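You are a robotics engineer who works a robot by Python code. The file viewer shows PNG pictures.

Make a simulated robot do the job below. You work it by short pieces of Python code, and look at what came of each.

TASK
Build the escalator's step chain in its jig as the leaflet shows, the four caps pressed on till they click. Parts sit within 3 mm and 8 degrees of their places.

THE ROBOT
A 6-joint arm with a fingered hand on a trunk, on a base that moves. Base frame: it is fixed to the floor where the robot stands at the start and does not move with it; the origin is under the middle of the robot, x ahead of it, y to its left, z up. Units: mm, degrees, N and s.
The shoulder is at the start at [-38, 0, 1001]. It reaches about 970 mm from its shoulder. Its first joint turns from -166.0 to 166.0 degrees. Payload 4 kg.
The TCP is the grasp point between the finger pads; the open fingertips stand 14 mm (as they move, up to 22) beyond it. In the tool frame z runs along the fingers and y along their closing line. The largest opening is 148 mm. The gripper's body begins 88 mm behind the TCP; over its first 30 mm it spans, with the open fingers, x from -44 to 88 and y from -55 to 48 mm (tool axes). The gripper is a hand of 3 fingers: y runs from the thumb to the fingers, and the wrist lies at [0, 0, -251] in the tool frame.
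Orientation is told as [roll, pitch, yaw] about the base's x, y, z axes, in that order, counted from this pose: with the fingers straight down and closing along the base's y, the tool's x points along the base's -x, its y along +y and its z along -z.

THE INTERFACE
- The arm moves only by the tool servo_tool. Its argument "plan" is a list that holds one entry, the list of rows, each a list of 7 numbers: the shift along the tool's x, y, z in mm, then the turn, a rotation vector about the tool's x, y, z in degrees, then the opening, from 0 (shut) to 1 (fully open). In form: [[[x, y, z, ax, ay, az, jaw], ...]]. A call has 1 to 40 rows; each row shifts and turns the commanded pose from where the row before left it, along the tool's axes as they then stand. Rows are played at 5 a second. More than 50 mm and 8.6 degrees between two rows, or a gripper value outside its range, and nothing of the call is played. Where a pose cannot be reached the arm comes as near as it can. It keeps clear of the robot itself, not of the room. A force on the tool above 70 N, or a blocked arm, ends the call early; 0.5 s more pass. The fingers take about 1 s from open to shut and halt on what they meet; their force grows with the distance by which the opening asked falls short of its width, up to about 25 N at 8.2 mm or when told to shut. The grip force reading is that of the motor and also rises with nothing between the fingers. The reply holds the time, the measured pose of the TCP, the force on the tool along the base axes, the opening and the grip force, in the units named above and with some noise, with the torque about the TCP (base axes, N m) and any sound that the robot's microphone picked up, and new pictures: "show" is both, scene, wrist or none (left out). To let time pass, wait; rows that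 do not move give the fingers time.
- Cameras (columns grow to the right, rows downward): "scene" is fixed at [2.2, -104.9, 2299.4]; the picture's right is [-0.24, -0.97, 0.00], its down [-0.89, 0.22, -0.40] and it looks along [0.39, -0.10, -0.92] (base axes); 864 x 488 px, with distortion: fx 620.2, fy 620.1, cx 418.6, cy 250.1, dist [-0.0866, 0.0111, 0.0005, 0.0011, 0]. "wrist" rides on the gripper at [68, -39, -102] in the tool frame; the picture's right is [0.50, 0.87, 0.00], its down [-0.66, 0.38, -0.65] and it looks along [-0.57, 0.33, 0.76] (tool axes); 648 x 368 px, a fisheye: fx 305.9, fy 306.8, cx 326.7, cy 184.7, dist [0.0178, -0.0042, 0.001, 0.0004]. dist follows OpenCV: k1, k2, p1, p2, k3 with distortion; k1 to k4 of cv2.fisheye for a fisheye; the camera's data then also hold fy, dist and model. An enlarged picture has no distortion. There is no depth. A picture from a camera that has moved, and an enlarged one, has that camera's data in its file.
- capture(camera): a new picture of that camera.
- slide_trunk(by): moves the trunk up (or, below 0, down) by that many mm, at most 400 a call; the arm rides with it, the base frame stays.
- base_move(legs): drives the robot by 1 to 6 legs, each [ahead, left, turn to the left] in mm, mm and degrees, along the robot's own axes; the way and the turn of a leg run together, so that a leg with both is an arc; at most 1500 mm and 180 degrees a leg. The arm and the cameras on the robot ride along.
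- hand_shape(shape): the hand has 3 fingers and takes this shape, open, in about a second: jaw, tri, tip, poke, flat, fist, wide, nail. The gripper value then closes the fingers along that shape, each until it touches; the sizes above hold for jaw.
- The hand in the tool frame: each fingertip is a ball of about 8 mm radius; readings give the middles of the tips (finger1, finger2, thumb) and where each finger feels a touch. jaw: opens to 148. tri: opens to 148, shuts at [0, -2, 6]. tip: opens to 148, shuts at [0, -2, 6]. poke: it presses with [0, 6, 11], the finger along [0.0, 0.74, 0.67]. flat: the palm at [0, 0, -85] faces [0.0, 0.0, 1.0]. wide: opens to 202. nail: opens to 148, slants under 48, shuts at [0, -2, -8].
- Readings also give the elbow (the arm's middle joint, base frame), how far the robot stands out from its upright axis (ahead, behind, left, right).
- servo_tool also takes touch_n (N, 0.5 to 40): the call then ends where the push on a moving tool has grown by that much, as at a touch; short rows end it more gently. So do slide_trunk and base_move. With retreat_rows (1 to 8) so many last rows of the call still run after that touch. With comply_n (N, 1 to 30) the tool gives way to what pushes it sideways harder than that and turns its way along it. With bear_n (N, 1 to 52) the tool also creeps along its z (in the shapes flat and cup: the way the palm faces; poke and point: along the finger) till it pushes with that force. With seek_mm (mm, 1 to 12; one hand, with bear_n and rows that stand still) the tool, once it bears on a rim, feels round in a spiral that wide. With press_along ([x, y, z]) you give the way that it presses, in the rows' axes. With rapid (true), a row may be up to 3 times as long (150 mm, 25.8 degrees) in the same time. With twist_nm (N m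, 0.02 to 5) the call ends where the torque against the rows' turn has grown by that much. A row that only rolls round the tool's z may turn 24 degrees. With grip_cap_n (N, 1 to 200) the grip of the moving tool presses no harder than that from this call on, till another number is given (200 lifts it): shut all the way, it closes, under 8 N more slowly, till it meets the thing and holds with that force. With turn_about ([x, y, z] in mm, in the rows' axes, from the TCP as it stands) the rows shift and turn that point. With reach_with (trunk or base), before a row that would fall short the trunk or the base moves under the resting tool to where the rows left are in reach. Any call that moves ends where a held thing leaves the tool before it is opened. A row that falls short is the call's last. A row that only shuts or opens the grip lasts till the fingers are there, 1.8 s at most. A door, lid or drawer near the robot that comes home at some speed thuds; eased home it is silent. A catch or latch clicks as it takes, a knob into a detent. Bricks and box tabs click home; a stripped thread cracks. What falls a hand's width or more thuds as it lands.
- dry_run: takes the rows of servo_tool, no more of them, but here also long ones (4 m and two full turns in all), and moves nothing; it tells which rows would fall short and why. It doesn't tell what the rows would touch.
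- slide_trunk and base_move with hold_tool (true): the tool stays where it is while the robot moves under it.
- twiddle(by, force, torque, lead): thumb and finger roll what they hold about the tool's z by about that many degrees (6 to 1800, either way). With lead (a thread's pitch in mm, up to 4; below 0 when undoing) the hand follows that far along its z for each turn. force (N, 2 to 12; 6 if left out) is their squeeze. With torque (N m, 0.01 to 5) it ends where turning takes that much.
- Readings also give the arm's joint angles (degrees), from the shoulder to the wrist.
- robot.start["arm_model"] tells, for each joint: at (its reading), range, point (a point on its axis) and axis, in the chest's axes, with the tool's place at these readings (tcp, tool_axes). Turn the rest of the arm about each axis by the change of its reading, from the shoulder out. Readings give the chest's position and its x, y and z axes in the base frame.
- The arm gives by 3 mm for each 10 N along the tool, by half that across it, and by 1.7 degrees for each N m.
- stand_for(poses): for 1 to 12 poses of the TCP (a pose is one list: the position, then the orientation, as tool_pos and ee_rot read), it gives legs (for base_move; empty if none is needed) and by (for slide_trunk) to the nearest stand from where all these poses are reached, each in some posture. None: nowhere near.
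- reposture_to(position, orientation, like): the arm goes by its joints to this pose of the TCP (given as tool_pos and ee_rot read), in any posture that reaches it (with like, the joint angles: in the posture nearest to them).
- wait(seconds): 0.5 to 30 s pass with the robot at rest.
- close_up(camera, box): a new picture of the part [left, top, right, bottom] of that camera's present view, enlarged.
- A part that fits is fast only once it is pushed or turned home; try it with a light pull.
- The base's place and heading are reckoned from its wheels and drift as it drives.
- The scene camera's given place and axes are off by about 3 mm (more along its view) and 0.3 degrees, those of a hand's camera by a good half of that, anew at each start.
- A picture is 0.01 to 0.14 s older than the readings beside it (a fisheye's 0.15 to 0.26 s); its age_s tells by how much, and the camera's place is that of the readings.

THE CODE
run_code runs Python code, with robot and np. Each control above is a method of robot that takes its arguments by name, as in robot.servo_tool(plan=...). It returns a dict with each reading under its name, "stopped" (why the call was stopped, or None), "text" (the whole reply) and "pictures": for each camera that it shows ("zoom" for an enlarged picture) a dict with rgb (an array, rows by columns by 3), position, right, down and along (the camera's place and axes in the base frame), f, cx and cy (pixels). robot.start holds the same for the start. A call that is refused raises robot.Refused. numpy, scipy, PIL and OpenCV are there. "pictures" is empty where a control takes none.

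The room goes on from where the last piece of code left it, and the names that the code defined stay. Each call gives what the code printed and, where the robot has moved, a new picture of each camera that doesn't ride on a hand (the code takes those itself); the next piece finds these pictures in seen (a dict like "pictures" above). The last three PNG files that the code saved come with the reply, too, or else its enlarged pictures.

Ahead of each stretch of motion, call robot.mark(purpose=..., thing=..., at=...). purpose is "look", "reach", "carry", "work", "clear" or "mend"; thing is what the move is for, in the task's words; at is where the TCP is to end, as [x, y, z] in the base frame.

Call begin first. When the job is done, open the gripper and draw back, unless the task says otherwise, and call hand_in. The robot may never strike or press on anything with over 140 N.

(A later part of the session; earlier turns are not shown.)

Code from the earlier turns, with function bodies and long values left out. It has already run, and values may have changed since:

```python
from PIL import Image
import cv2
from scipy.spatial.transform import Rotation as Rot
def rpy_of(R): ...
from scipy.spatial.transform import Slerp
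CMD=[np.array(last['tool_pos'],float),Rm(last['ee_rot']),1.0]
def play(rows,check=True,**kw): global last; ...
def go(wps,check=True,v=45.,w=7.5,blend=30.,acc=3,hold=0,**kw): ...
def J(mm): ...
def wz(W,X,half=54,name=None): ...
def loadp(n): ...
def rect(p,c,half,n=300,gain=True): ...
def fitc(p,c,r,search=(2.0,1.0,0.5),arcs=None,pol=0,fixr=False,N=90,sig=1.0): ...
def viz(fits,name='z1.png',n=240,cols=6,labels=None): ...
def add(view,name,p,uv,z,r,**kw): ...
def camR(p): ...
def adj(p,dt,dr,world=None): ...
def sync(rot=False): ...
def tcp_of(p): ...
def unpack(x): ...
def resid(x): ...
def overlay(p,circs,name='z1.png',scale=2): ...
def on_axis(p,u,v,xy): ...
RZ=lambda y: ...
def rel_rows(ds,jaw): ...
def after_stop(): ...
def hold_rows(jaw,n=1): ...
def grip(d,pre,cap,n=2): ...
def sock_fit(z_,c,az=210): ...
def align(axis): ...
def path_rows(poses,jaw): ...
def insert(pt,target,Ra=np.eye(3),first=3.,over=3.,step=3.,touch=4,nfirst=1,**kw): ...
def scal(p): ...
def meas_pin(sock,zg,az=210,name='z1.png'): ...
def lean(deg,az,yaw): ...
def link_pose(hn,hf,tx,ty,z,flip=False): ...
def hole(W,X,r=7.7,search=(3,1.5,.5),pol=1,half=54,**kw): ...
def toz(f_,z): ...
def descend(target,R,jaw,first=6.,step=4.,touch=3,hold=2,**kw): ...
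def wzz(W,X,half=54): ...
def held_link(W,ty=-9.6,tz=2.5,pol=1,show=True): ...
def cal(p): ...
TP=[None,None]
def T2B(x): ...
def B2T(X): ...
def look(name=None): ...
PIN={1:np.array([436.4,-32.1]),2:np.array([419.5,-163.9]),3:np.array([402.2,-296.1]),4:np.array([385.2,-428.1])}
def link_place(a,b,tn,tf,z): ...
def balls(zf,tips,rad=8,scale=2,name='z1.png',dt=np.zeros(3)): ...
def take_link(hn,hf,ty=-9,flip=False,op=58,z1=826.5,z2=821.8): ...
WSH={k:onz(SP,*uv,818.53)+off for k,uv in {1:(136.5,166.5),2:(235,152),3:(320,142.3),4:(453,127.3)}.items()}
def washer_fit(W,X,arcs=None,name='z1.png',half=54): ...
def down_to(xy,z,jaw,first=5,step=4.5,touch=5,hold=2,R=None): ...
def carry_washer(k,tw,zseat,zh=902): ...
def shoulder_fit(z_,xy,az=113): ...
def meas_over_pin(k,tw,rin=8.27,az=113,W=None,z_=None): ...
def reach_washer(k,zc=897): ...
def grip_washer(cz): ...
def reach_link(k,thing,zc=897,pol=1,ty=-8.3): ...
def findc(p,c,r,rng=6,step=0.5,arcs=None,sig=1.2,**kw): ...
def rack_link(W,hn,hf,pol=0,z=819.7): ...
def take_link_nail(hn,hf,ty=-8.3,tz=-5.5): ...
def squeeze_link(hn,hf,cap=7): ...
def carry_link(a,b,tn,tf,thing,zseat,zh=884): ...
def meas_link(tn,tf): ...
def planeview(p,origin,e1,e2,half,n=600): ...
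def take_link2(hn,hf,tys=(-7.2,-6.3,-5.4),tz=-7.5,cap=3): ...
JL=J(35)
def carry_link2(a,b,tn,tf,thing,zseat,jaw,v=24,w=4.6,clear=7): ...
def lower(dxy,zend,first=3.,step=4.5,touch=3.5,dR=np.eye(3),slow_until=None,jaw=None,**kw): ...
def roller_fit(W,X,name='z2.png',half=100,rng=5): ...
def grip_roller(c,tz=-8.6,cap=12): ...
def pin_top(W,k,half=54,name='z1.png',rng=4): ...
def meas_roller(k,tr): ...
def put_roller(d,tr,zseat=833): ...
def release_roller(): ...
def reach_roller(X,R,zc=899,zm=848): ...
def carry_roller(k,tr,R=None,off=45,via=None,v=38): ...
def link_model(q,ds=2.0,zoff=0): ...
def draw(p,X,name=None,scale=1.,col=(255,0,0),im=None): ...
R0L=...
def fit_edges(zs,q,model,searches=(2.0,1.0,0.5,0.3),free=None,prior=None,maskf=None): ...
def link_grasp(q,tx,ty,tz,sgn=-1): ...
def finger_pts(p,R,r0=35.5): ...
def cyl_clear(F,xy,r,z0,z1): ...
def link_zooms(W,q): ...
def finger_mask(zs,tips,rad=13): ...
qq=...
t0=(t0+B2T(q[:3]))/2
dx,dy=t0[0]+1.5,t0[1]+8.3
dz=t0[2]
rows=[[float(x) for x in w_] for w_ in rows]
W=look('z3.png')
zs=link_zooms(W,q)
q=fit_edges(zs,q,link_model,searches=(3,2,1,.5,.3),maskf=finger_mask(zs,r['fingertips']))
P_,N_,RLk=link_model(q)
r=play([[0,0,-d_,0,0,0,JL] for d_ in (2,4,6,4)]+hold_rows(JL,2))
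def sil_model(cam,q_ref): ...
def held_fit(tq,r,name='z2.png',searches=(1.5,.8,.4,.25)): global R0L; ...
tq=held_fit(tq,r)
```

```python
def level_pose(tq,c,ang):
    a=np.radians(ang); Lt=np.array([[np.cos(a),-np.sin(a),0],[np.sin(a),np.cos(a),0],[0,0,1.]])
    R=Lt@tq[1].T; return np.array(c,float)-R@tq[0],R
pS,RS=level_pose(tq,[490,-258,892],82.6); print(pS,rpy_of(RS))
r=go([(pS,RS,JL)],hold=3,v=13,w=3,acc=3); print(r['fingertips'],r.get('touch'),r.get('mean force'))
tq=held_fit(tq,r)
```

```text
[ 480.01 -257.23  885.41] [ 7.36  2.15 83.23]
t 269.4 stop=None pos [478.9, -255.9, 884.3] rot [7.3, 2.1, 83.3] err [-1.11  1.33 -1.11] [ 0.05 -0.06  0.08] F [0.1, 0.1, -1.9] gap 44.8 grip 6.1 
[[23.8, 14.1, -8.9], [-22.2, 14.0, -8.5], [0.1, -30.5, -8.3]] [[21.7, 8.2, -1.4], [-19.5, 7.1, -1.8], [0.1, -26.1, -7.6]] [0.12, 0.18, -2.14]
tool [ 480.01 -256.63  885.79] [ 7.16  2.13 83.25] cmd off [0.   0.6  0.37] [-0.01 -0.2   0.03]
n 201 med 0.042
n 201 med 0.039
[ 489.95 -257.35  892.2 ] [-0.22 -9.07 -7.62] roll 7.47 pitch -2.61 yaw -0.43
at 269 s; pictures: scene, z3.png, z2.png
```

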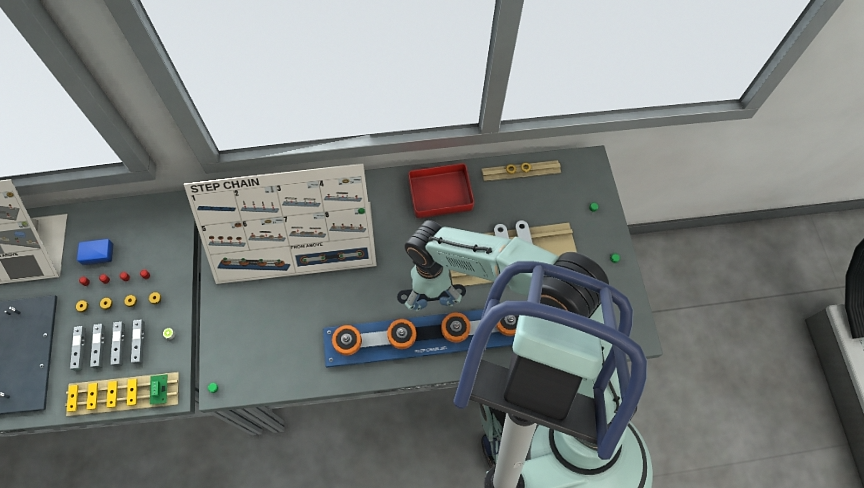

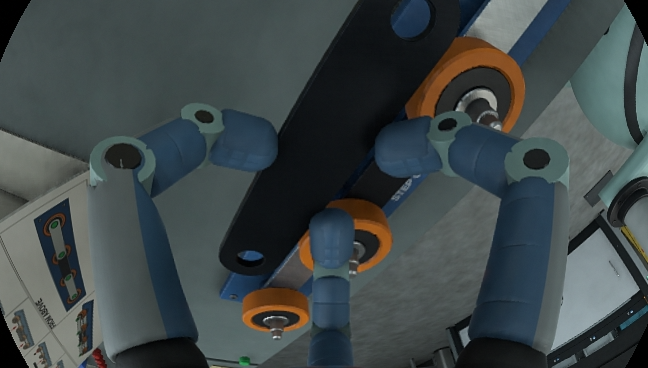

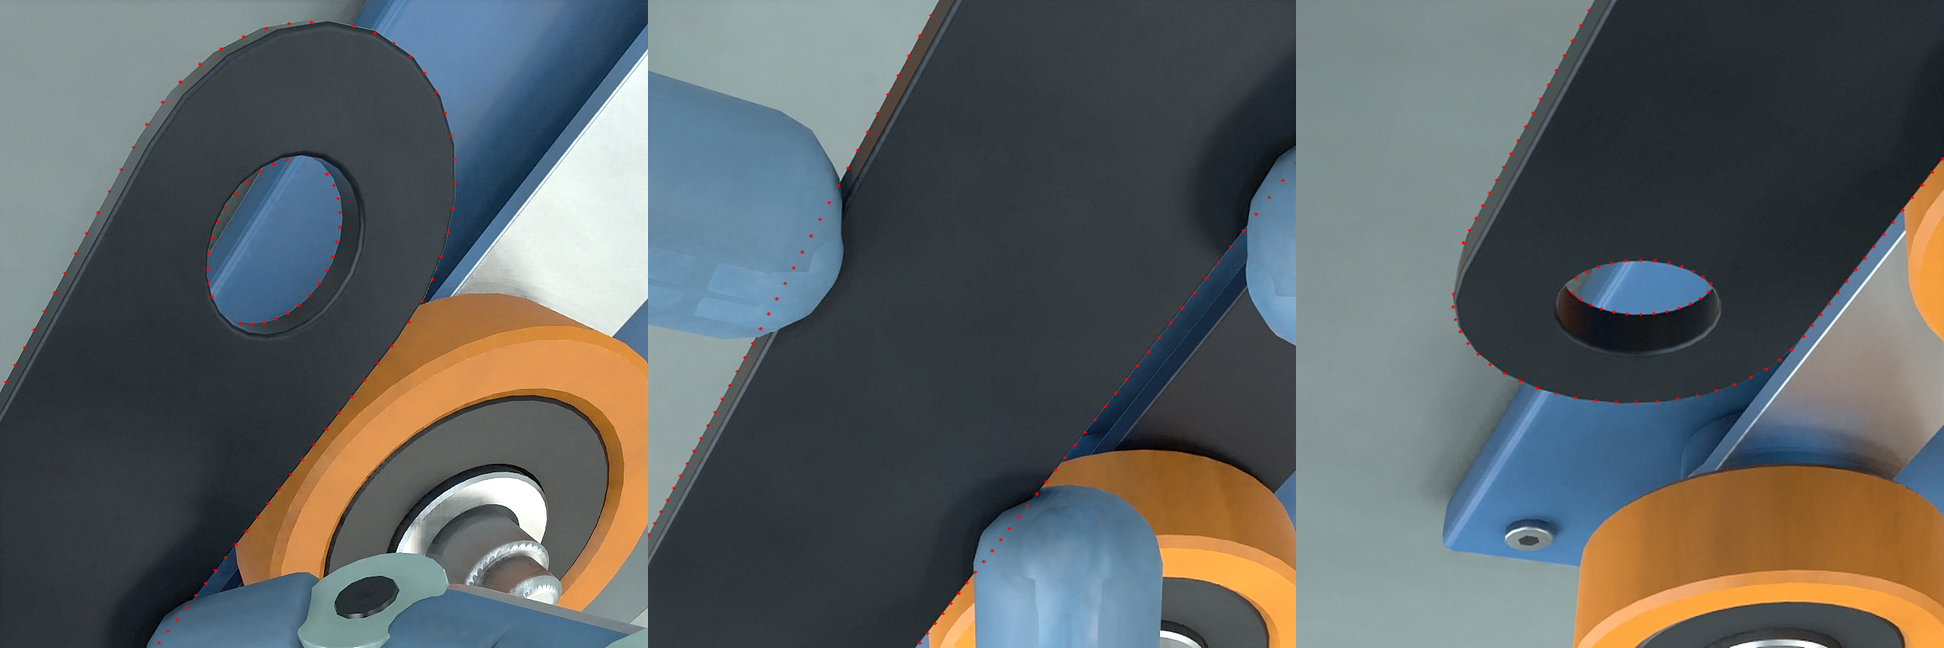

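```python
W=look()
pp=[pin_top(W,k,rng=5,name=None) for k in (1,2)]
z3_,f3,c3=roller_fit(W,np.r_[PIN[3]+[1,1],858.5],half=70,rng=5,name='z1.png')
dr=np.mean([pp[0]['c'][:2]-PIN[1],pp[1]['c'][:2]-PIN[2],f3['c'][:2]-PIN[3]],0); print('drift',dr)
dr=np.clip(dr,-3.5,3.5)
cm=(PIN[2]+PIN[3])/2+dr
pS,RS=level_pose(tq,[*cm,888.5],82.55)
r=go([(np.r_[(CMD[0]*0.2+pS*0.8)[:2],pS[2]+4],RS,JL),(pS,RS,JL)],hold=3,v=16,w=3,acc=3,blend=10); print(r['fingertips'],r.get('touch'),r.get('mean force'))
tq=held_fit(tq,r)
def thru_hole(tq,sgn,name='z1.png'):
    W=look(); h=T2B(tq[0]+tq[1][:,0]*66.55*sgn); hf=T2B(tq[0]-tq[1][:,0]*66.55*sgn)
    zn=wzz(W,h,70); f_=findc(zn,[*h[:2],877.4],3.1,rng=3.5); print('hole',h,'far',hf,'pin',f_['c'],round(2*f_['r'],2),round(f_['inl'],2),'offset',f_['c'][:2]-h[:2],'dir',np.degrees(np.arctan2(*(-(h-hf)*-sgn)[1::-1])))
    im1=rect(zn,[*h[:2],877.4],12,480).copy()
    for k in range(-10,11,2):
        cv2.line(im1,(240+k*20,236),(240+k*20,244),(255,255,0),1); cv2.line(im1,(236,240+k*20),(244,240+k*20),(255,255,0),1)
    o=f_['c'][:2]-h[:2]; cv2.circle(im1,(int(240-o[1]*20),int(240-o[0]*20)),int(f_['r']*20),(255,0,0),1)
    Image.fromarray(im1).save(name); return h,hf,f_
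h,hf_,f_=thru_hole(tq,-1)
```

```text
tool [ 480.01 -256.63  885.79] [ 7.16  2.13 83.25] cmd off [0. 0. 0.] [-0.01 -0.2   0.03]
pin top [441.89 -36.98 877.4 ] 5.95 0.99 vs PIN [ 4.19 -3.78]
pin top [ 423.16 -170.15  877.4 ] 5.98 0.88 vs PIN [ 2.56 -5.15]
[ 407.13 -298.05  858.5 ] [48.65 63.35 37.3 ] 26.23 0.69
[ 406.39 -297.85  858.5 ] [48.55 64.11 37.4 ] 16.08 0.89
by size [ 409.45 -298.59  860.96] [49.01 61.31 34.58]
drift [ 3.49 -3.49]
t 271.5 stop=None pos [404.8, -233.3, 881.5] rot [7.4, 2.6, 83.1] err [-0.72  0.28 -0.65] [-0.08 -0.11 -0.22] F [0.2, -0.3, -1.8] gap 44.9 grip 6.1 
[[23.0, 14.4, -8.3], [-22.8, 14.0, -8.7], [0.1, -30.5, -8.3]] [[22.4, 7.8, -0.2], [-20.6, 8.5, -1.5], [0.2, -26.3, -6.9]] [-0.15, -0.06, -2.06]
tool [ 405.11 -233.63  880.81] [ 7.32  2.71 83.17] cmd off [-0.4  -0.05 -1.35] [-0.2  -0.18 -0.14]
n 201 med 0.036
n 202 med 0.038
[ 415.27 -234.16  887.06] [-0.39 -9.26 -7.52] roll 7.2 pitch -2.1 yaw -0.62
tool [ 405.11 -233.63  880.81] [ 7.32  2.71 83.17] cmd off [0. 0. 0.] [-0.2  -0.18 -0.14]
hole [ 406.33 -300.08  887.88] far [ 424.2  -168.23  886.25] pin [ 406.58 -302.22  877.4 ] 6.21 0.81 offset [ 0.24 -2.14] dir 82.28286754397286
at 272 s; pictures: scene, z3.png, z2.png, z1.png
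```

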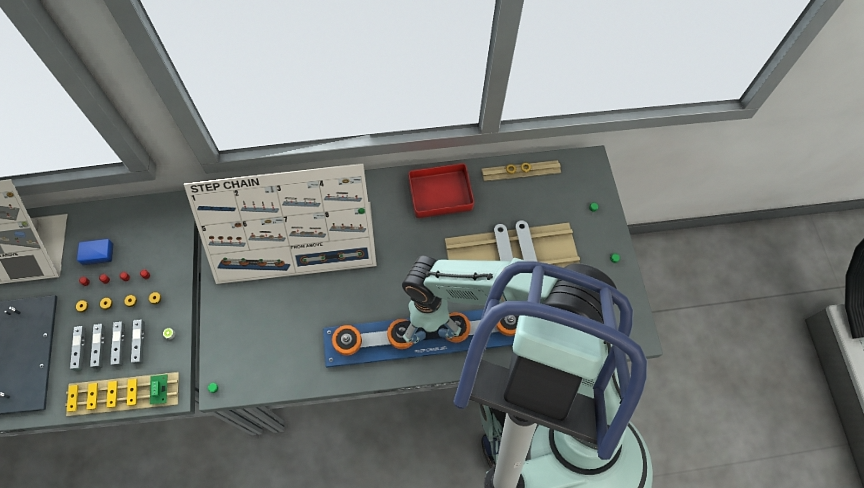

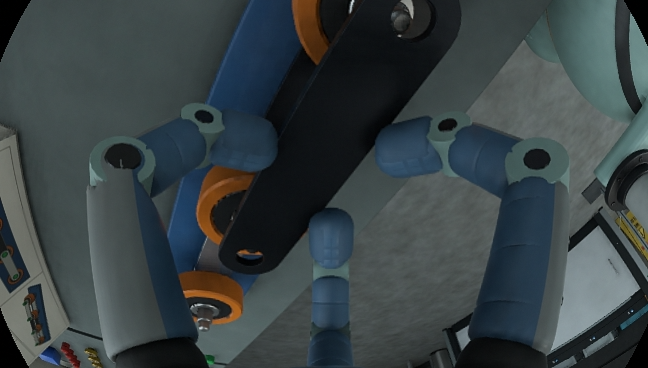

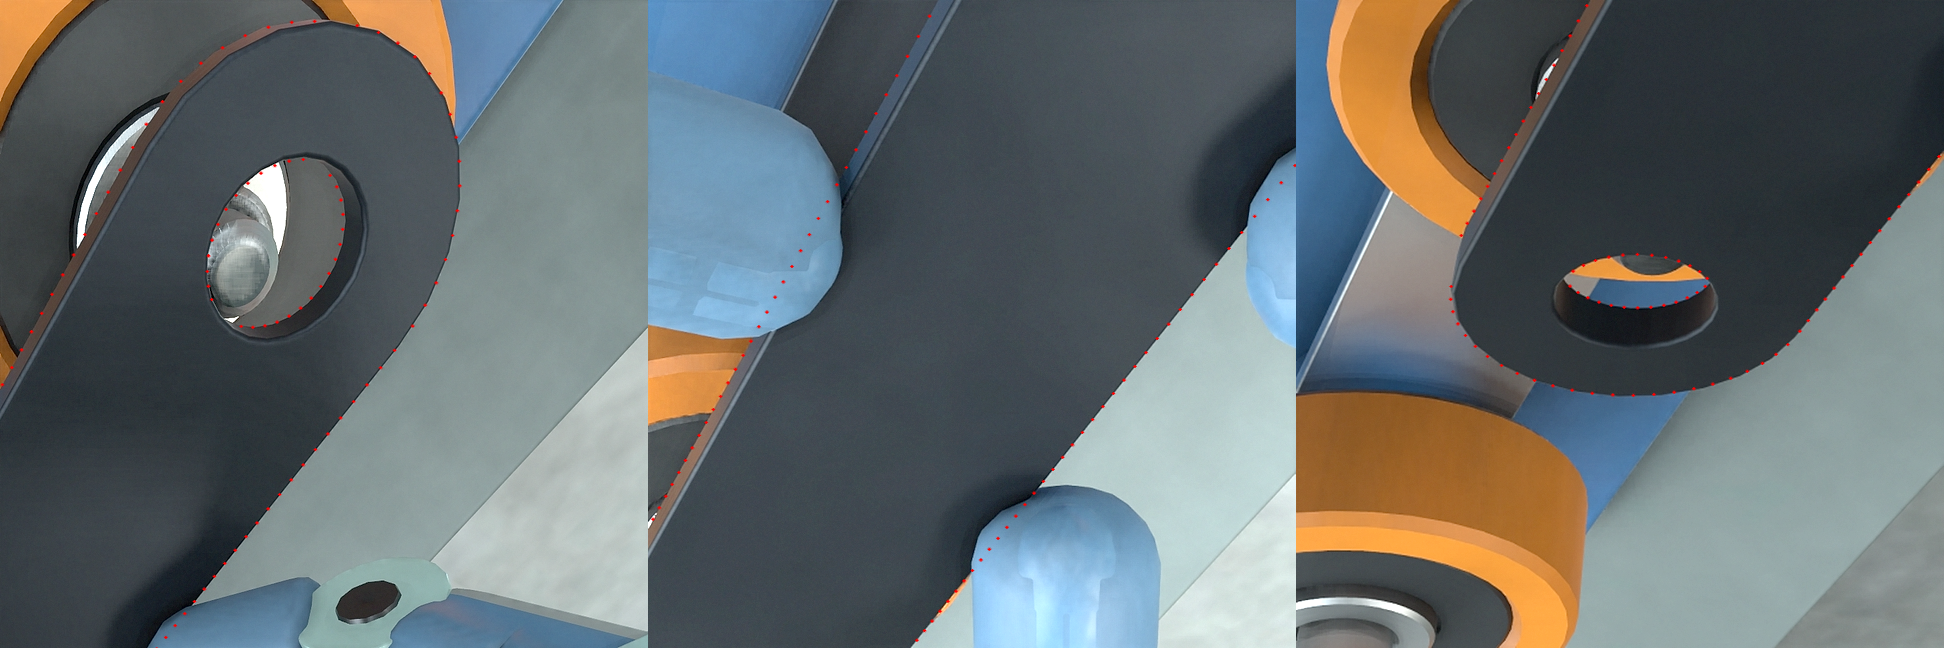

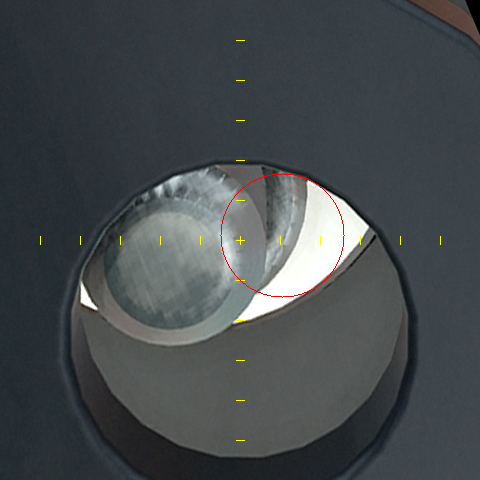

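```python
W=look(); zn=wzz(W,h,70); f_=fitc(zn,[h[0]-1.45,h[1]+3.65,877.4],3.1,search=(.5,.3)); print(f_['c'],f_['r'],f_['inl'])
P3=f_['c']; P2=P3+np.r_[PIN[2]-PIN[3],0]
zf=wzz(W,hf_,30)
overlay(zf,[(P2,3.1),(P2-[0,0,1.9],4.7,(0,255,255))],'z1.png',1.3)
p1_=pin_top(W,1,rng=5,name='z2.png'); print('dir 3->1',np.degrees(np.arctan2(*(p1_['c'][:2]-P3[:2])[::-1])))
```

```text
tool [ 405.11 -233.63  880.81] [ 7.32  2.71 83.17] cmd off [0. 0. 0.] [-0.2  -0.18 -0.14]
[ 404.75 -296.51  877.4 ] 2.949932795086349 0.9222222222222223
pin top [440.7 -36.2 877.4] 5.94 0.99 vs PIN [ 3. -3.]
dir 3->1 82.13749449227134
at 272 s; pictures: z1.png, z2.png
```

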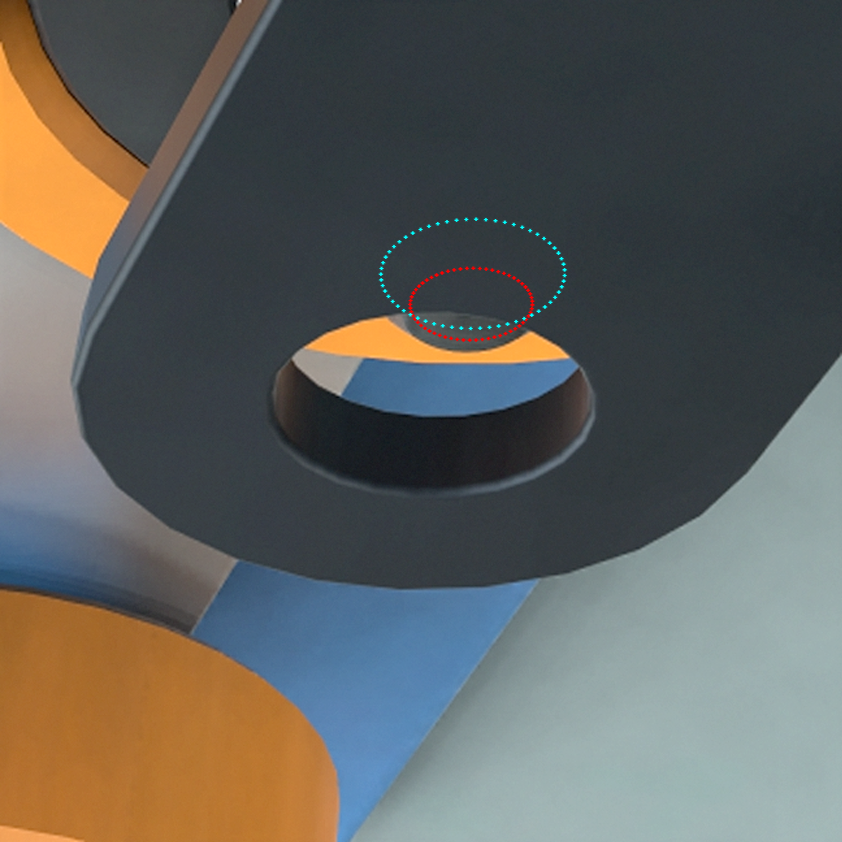

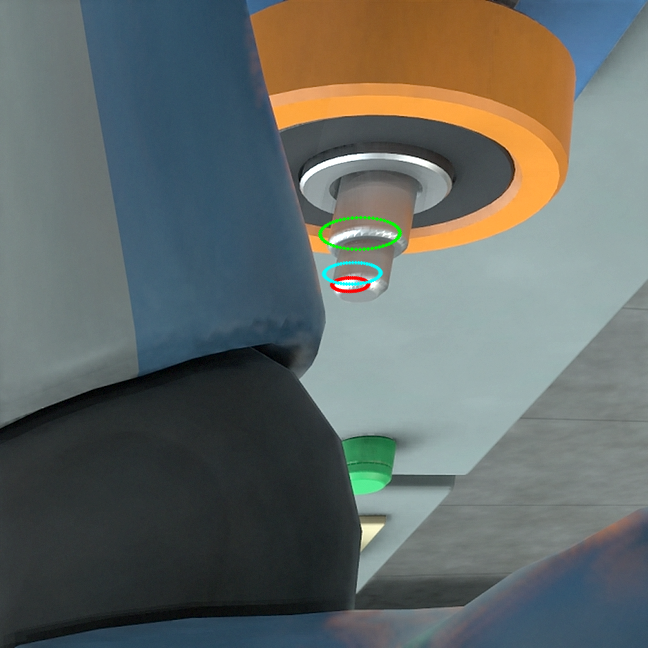

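```python
c=np.r_[(P3[:2]+P2[:2])/2+[0.12,0],T2B(tq[0])[2]]
pS,RS=level_pose(tq,c,82.45); dR=RS@TP[1].T; print(pS-CMD[0],Rot.from_matrix(dR).as_rotvec(degrees=True))
dxy=(pS-CMD[0])[:2]
r=play(path_rows([(CMD[0]+[dxy[0]*.6,dxy[1]*.6,-0.3],dR@CMD[1]),(CMD[0]+[dxy[0],dxy[1],-1.3],dR@CMD[1])],JL))
r=lower([0,0],854,first=2.5,slow_until=900,jaw=JL,touch=3.2)
tq=held_fit(tq,r)
```

```text
[-1.77  3.44 -0.02] [ 0.7  -0.16  0.17]
t 272.4 stop=None pos [403.5, -230.9, 881.7] rot [7.2, 2.2, 83.8] err [ 0.16 -0.71  2.19] [-0.41 -0.2   0.32] F [0.2, -0.3, -1.8] gap 44.9 grip 6.1 
t 274.4 stop=stopped in row 7: the force on the tool changed by as much as was asked; the commanded pose now lies on the row's line, as far along as the tool got pos [402.9, -231.3, 857.9] rot [7.2, 2.2, 83.9] err [-0.44 -1.11  3.9 ] [-0.41 -0.2   0.42] F [1.5, -0.8, -1.9] gap 44.1 grip 6.6 
[[20.3, 11.5, -9.8], [-22.8, 14.0, -8.7], [0.1, -30.5, -8.3]] [None, [-20.7, 7.7, -1.9], [-0.4, -24.9, -6.0]]
tool [ 403.1  -230.86  858.71] [ 7.23  2.28 83.87] cmd off [-0.24 -0.67  0.81] [-0.48 -0.16  0.39]
n 190 med 0.034
n 187 med 0.03
[ 413.06 -230.95  864.91] [-0.73 -9.05 -7.44] roll 8.62 pitch -2.29 yaw -1.37
at 274 s; pictures: scene, z3.png, z2.png
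```

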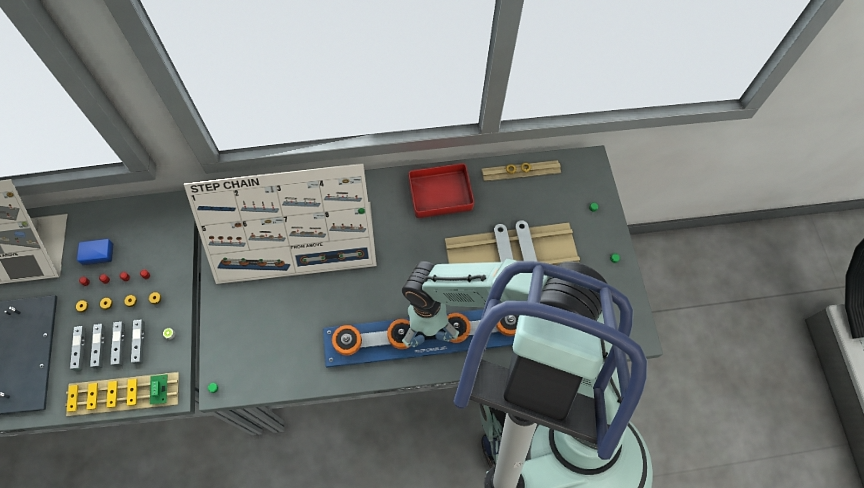

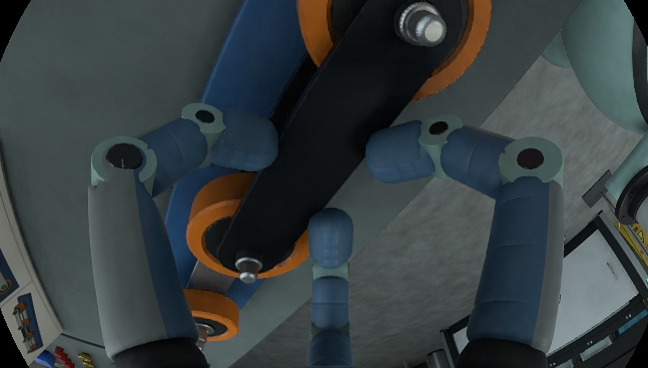

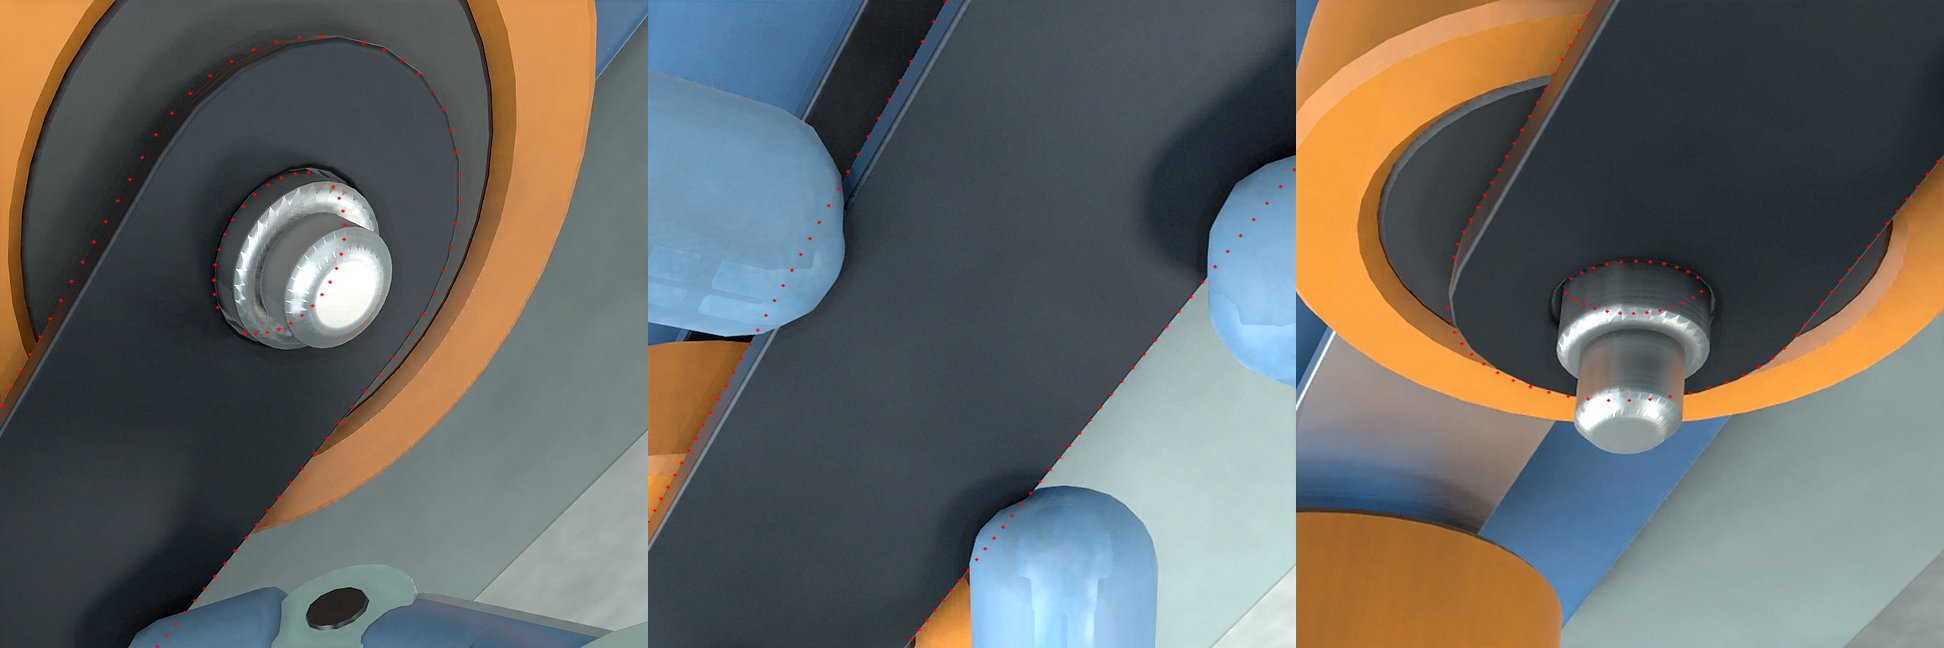

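```python
robot.mark(purpose='clear',thing='black link',at=[*CMD[0][:2],897])
r=play(hold_rows(J(56),2)); print(r['fingertips'],r.get('touch'))
W=look('z3.png'); zchk=wzz(W,np.r_[PIN[3]+[1.3,0],868],70)
RW=RZ(23)
def reach_washer(k,zc=897):
    robot.mark(purpose='reach',thing='washer',at=[*WSH[k][:2],813])
    p0=CMD[0].copy(); t=WSH[k]; u=t-p0; u[2]=0; L=np.linalg.norm(u); u/=L
    S_=Slerp([0,1],Rot.from_matrix([CMD[1],RW]))
    r=go([([*p0[:2],zc-5],CMD[1],CMD[2]),(np.r_[(p0+u*130)[:2],zc],S_([0.35]).as_matrix()[0],J(40)),([*t[:2],858],RW,J(40)),([*t[:2],817],RW,J(40))],hold=3,blend=20,acc=4)
    print(r['fingertips'],r.get('touch'))
    W=look('z3.png'); z_=wzz(W,t,54); c0=findc(z_,t,13.28,rng=5)['c']; z_,fo,fi=washer_fit(W,c0)
    hc=z_['position'][2]-fo['c'][2]; cz=toz(fo,z_['position'][2]-hc*13.28/fo['r']); print('by size',cz,B2T(cz)); return cz
print(WSH)
WSH[2]=np.array(WSH[2])+[1.3,0,0]; WSH[3]=np.array(WSH[3])+[1.3,0,0]
cz=reach_washer(2)
Image.fromarray(zchk['rgb']).save('z2.png')
```

```text
t 276.7 stop=None pos [403.3, -230.5, 858.8] rot [7.2, 2.2, 83.8] err [0.2  0.36 0.09] [-0.41 -0.2   0.32] F [-0.3, 0.8, -0.6] gap 54.3 grip 0.1 
[[29.3, 17.7, -3.7], [-30.7, 17.6, -3.4], [0.2, -35.2, -4.4]] None
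tool [ 402.17 -230.33  859.34] [ 7.28  2.19 83.68] cmd off [-0.93  0.52  0.63] [-0.39 -0.12  0.2 ]
{1: array([ 817.91, -523.76,  818.53]), 2: array([ 813.99, -572.72,  818.53]), 3: array([ 809.07, -614.63,  818.53]), 4: array([ 801.26, -680.37,  818.53])}
t 280.8 stop=None pos [818.0, -574.2, 818.4] rot [-0.2, -0.1, 23.1] err [ 2.74 -1.53  1.39] [-0.14 -0.17  0.1 ] F [-0.1, 0.0, -0.6] gap 40.2 grip 0.1 
[[24.0, 13.9, -7.8], [-23.7, 13.4, -8.3], [-0.3, -28.2, -8.1]] None
tool [ 818.41 -573.57  817.55] [-0.23 -0.01 23.21] cmd off [ 3.15 -0.9   0.54] [-0.21 -0.1   0.21]
[ 816.54 -573.49  818.53] [ 1.69  0.81 -0.99] 27.65 0.91
[ 816.79 -572.89  818.53] [ 1.22  1.26 -0.99] 16.52 0.92
by size [ 814.82 -575.96  822.51] [ 4.24 -0.8  -4.96]
at 281 s; pictures: scene, z3.png, z1.png, z2.png
```

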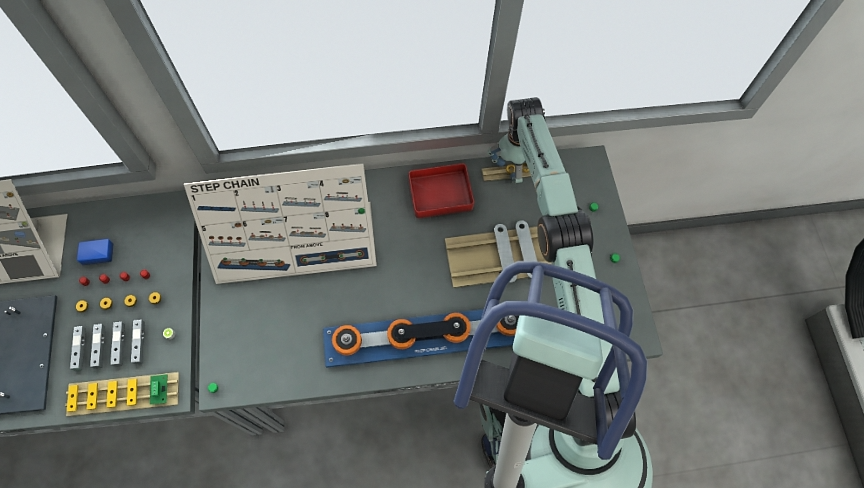

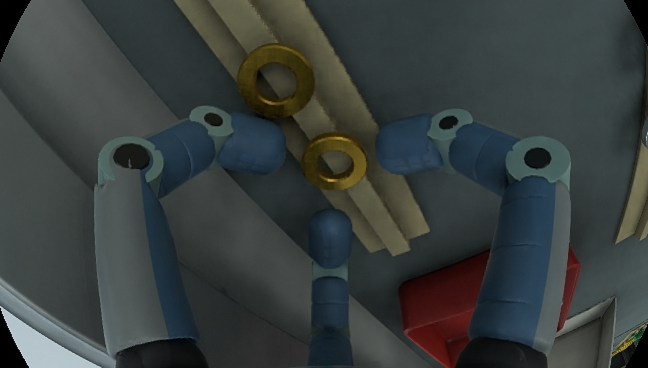

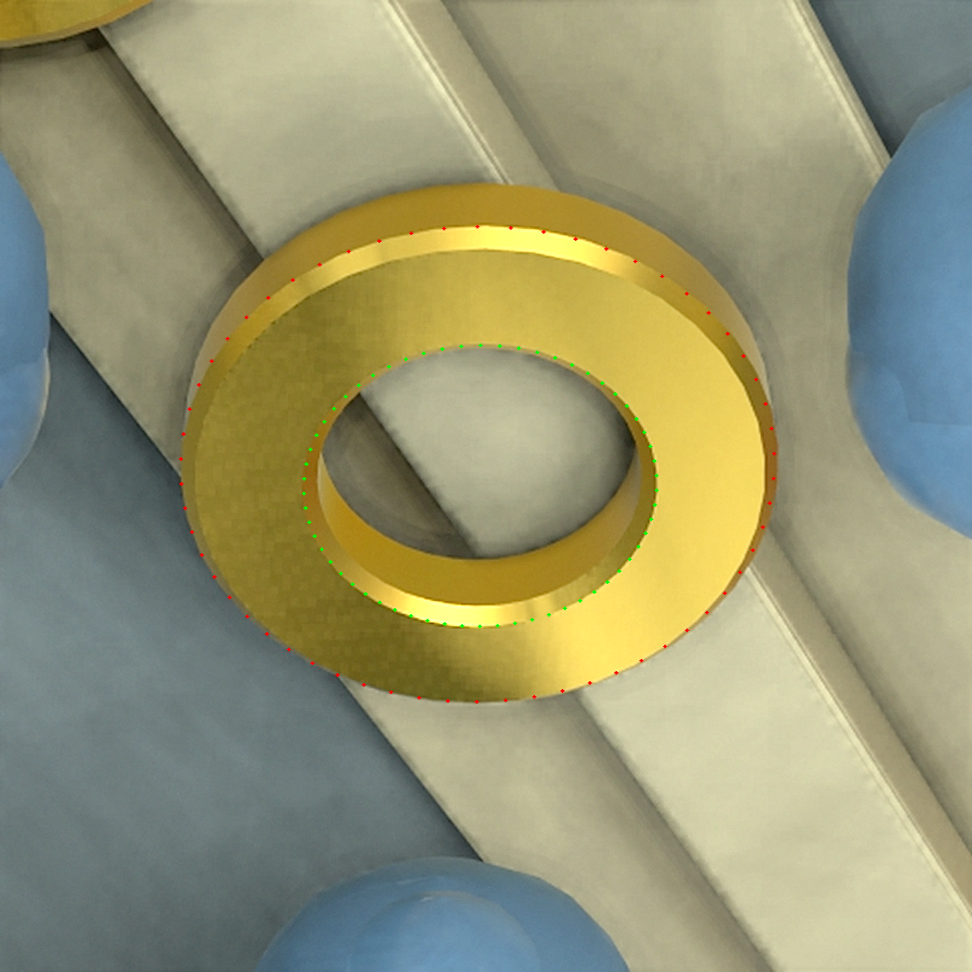

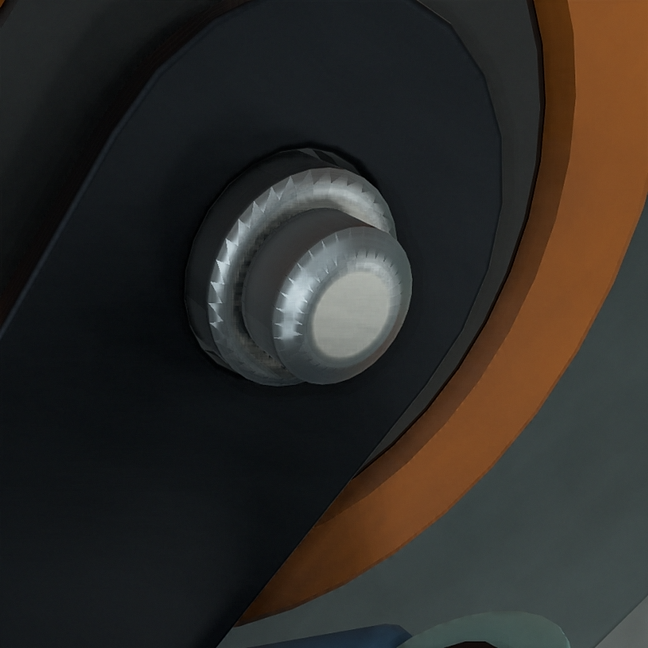

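```python
cz=np.array([816.79,-572.89,818.53])
W=look(); z3w=wzz(W,WSH[3],60); f3w=findc(z3w,WSH[3],8.27,rng=5); print('next washer',f3w['c'],2*f3w['r']); 
tw=grip_washer(cz)
PIN0={k:PIN[k].copy() for k in PIN}
for k in PIN: PIN[k]=PIN0[k]+[1.3,0]
def carry_washer(k,tw,zseat,zh=900):
    tgt=np.r_[PIN[k],zh]-RW@np.r_[tw[:2],0]
    robot.mark(purpose='carry',thing='washer',at=[*tgt[:2],zseat])
    p0=CMD[0]; u=(tgt-p0); u[2]=0; u/=np.linalg.norm(u)
    r=go([(p0+[0,0,22],RW,0),(np.r_[(p0+u*130)[:2],zh+6],RW,0),(tgt+[0,0,8]-u*30,RW,0),(tgt,RW,0)],hold=3,v=42,blend=25,acc=4)
    print(r['fingertips'],r.get('touch'))
carry_washer(1,tw,858.5,zh=904)
z_,cz,sh=meas_over_pin(1,tw,az=233)
```

```text
tool [ 818.41 -573.57  817.55] [-0.23 -0.01 23.21] cmd off [0. 0. 0.] [-0.21 -0.1   0.21]
next washer [ 812.3  -615.03  818.53] 16.174386734620523
t 283.2 stop=None pos [815.7, -572.5, 814.3] rot [-0.2, -0.1, 23.1] err [-0.59 -0.02  1.07] [-0.14 -0.17  0.1 ] F [0.2, -0.3, 1.6] gap 22.5 grip 5.2 
[[16.9, 8.9, -9.4], [-15.6, 8.9, -7.5], [-0.4, -20.3, -8.1]] [[10.5, 8.4, -1.8], [-11.6, 4.4, -1.8], [-2.2, -14.8, -2.4]] [-0.02, 0.0, 1.15]
tool [ 815.63 -573.09  813.7 ] [-0.25 -0.05 23.18] cmd off [-0.66 -0.62  0.47] [-0.21 -0.15  0.18]
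[ 816.33 -574.49  818.7 ] [-0.1  -1.58 -5.  ] 26.62 0.84
[ 816.31 -574.44  818.7 ] [-0.1  -1.53 -5.  ] 16.54 0.92
held [-0.09 -1.53 -5.01]
t 287.9 stop=None pos [437.6, -29.7, 902.2] rot [-0.2, -0.1, 23.1] err [-0.76  2.21 -1.79] [-0.14 -0.17  0.1 ] F [-0.1, 0.4, -0.8] gap 22.1 grip 5.2 
[[15.9, 8.7, -7.8], [-15.6, 8.9, -7.5], [-0.4, -20.3, -8.1]] [[9.9, 8.2, -1.0], [-12.8, 5.1, -0.7], [-3.3, -14.6, -0.8]]
tool [436.87 -29.66 901.42] [-0.23  0.01 23.12] cmd off [-1.49  2.25 -2.57] [-0.22 -0.08  0.12]
[437.61 -31.53 906.43] [ 0.05 -2.04 -5.  ] 16.3 0.98
[438.4  -31.78 868.57] [-0.58 -2.42 32.86] 13.54 0.76
washer by size [438.29 -30.64 905.01] [-0.92 -1.48 -3.58]
offset [  0.1   -1.14 -36.44]
at 288 s; pictures: scene, z2.png, z3.png, z1.png
```

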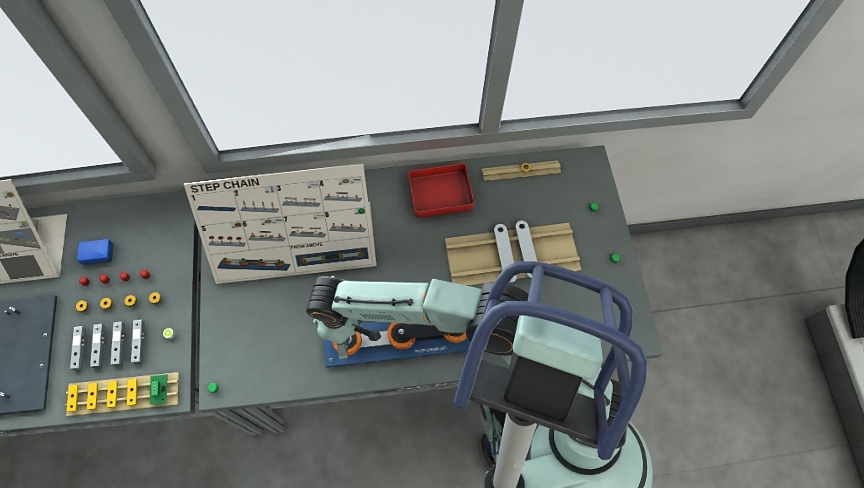

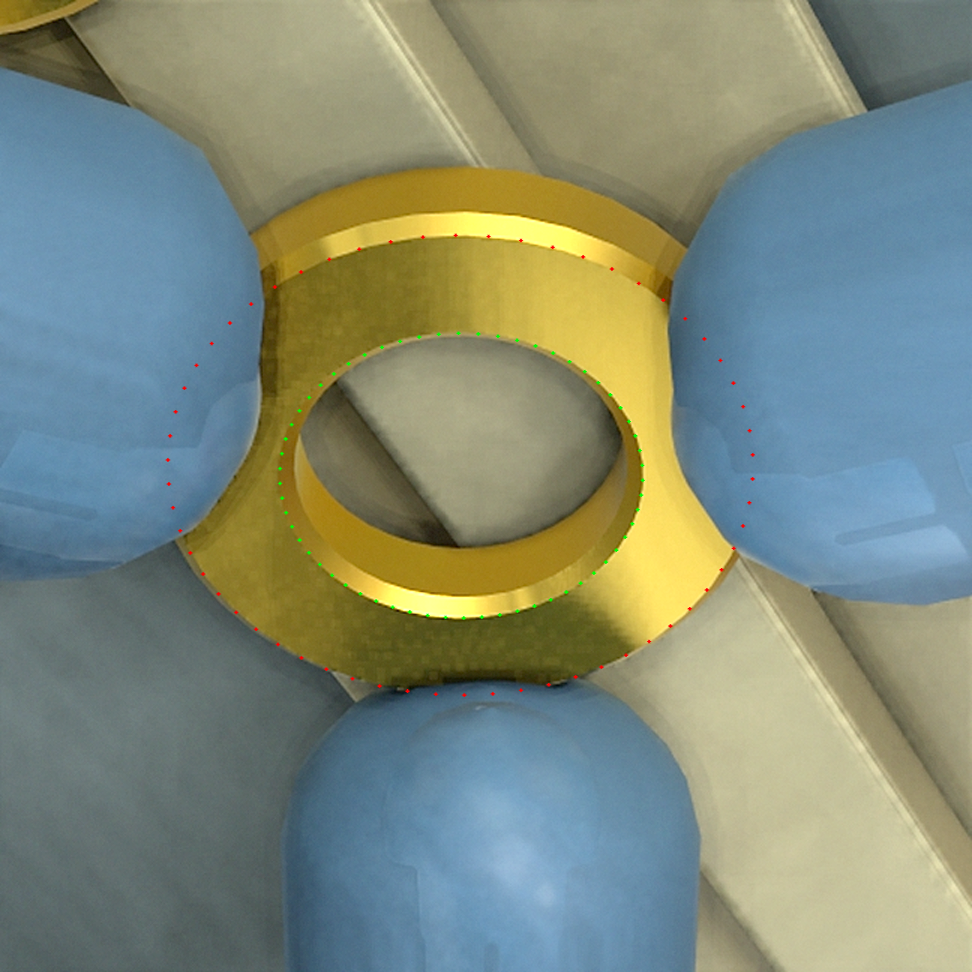

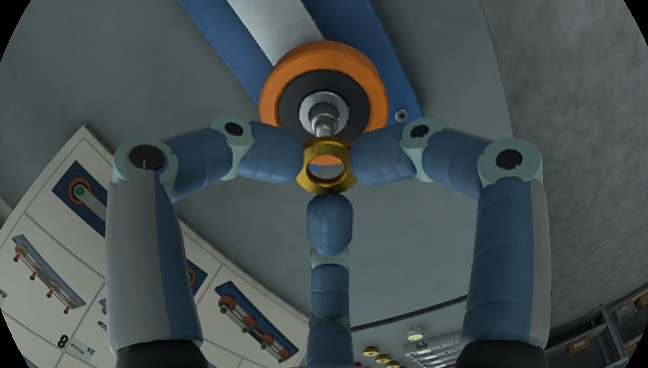

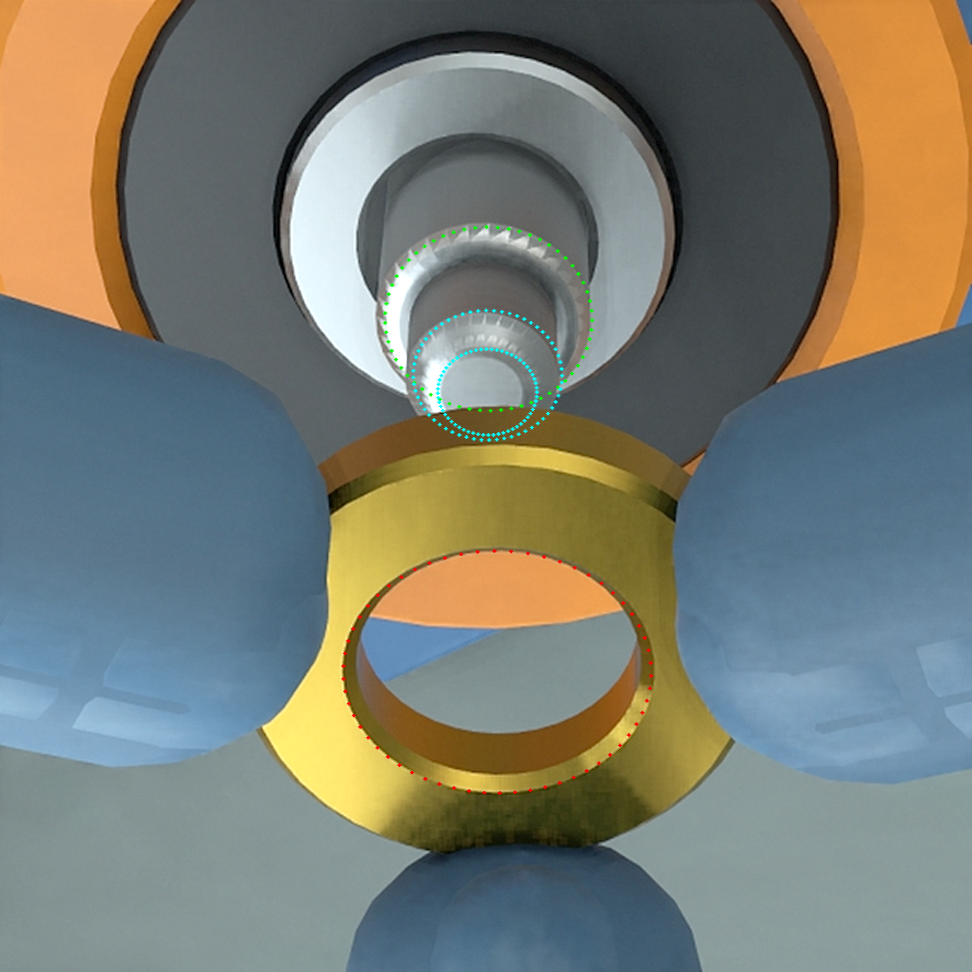

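```python
r=lower([0.8,-0.7],856,first=5,step=5,touch=2.5,jaw=0)
W=look('z3.png')
```

```text
t 290.5 stop=stopped in row 10: the force on the tool changed by as much as was asked; the commanded pose now lies on the row's line, as far along as the tool got pos [437.5, -31.2, 859.4] rot [-0.2, -0.1, 23.1] err [-0.16 -0.84  3.4 ] [-0.14 -0.17  0.1 ] F [0.1, 0.4, 1.2] gap 21.9 grip 4.8 
[[15.9, 8.7, -7.8], [-15.6, 8.9, -7.5], [-0.4, -20.3, -8.1]] [[10.7, 7.9, -0.8], [-12.3, 5.0, -0.3], [-3.0, -15.4, -0.9]]
tool [437.6  -32.63 859.04] [-0.29 -0.12 23.15] cmd off [-0.06 -2.27 -0.36] [-0.22 -0.23  0.15]
at 290 s; pictures: scene, z3.png
```

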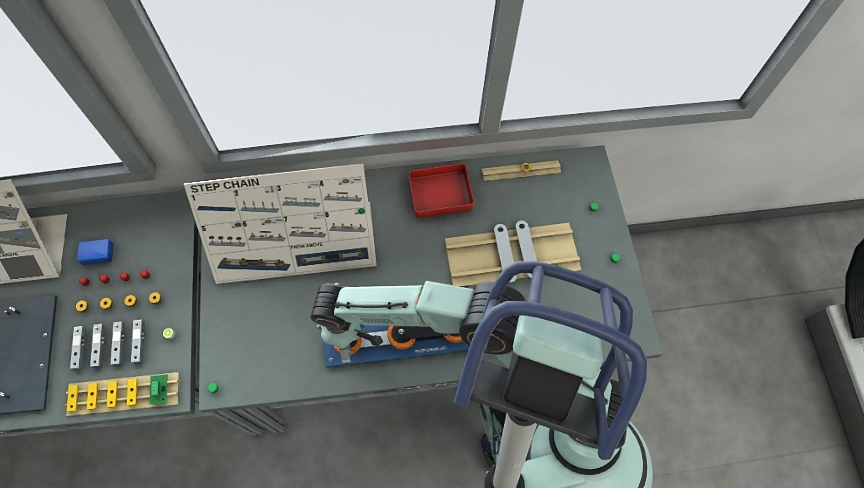

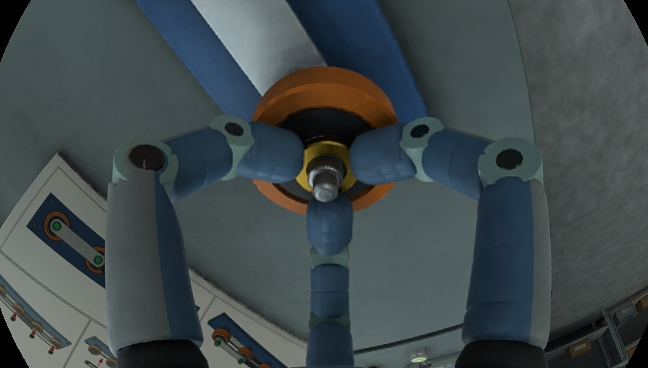

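```python
robot.mark(purpose='clear',thing='washer',at=[*CMD[0][:2],892])
r=play(hold_rows(J(40),1)); print(r.get('touch'))
WSH[3]=np.array([811.3,-615.0,818.53])
_=reach_washer(3)
```

```text
t 291.4 stop=None pos [438.0, -31.6, 861.7] rot [-0.2, -0.1, 23.1] err [0.4  1.03 2.66] [-0.14 -0.17  0.1 ] F [0.9, -0.4, 0.3] gap 44.4 grip 0.1 
None
t 296.3 stop=None pos [812.7, -614.1, 818.4] rot [-0.2, -0.1, 23.1] err [1.44 0.81 1.4 ] [-0.14 -0.17  0.1 ] F [-1.1, -0.4, -0.5] gap 38.6 grip 0.2 
[[24.1, 13.6, -8.1], [-24.1, 13.8, -8.0], [0.0, -28.3, -7.5]] None
tool [ 812.63 -614.16  817.71] [-0.23 -0.14 23.21] cmd off [1.36 0.75 0.71] [-0.15 -0.22  0.21]
[ 811.66 -615.79  818.53] [ 1.53 -1.12 -0.81] 26.37 0.99
[ 811.68 -615.67  818.53] [ 1.46 -1.01 -0.82] 16.28 0.98
by size [ 811.99 -615.35  817.81] [ 1.06 -0.84 -0.09]
at 296 s; pictures: scene, z3.png, z1.png
```

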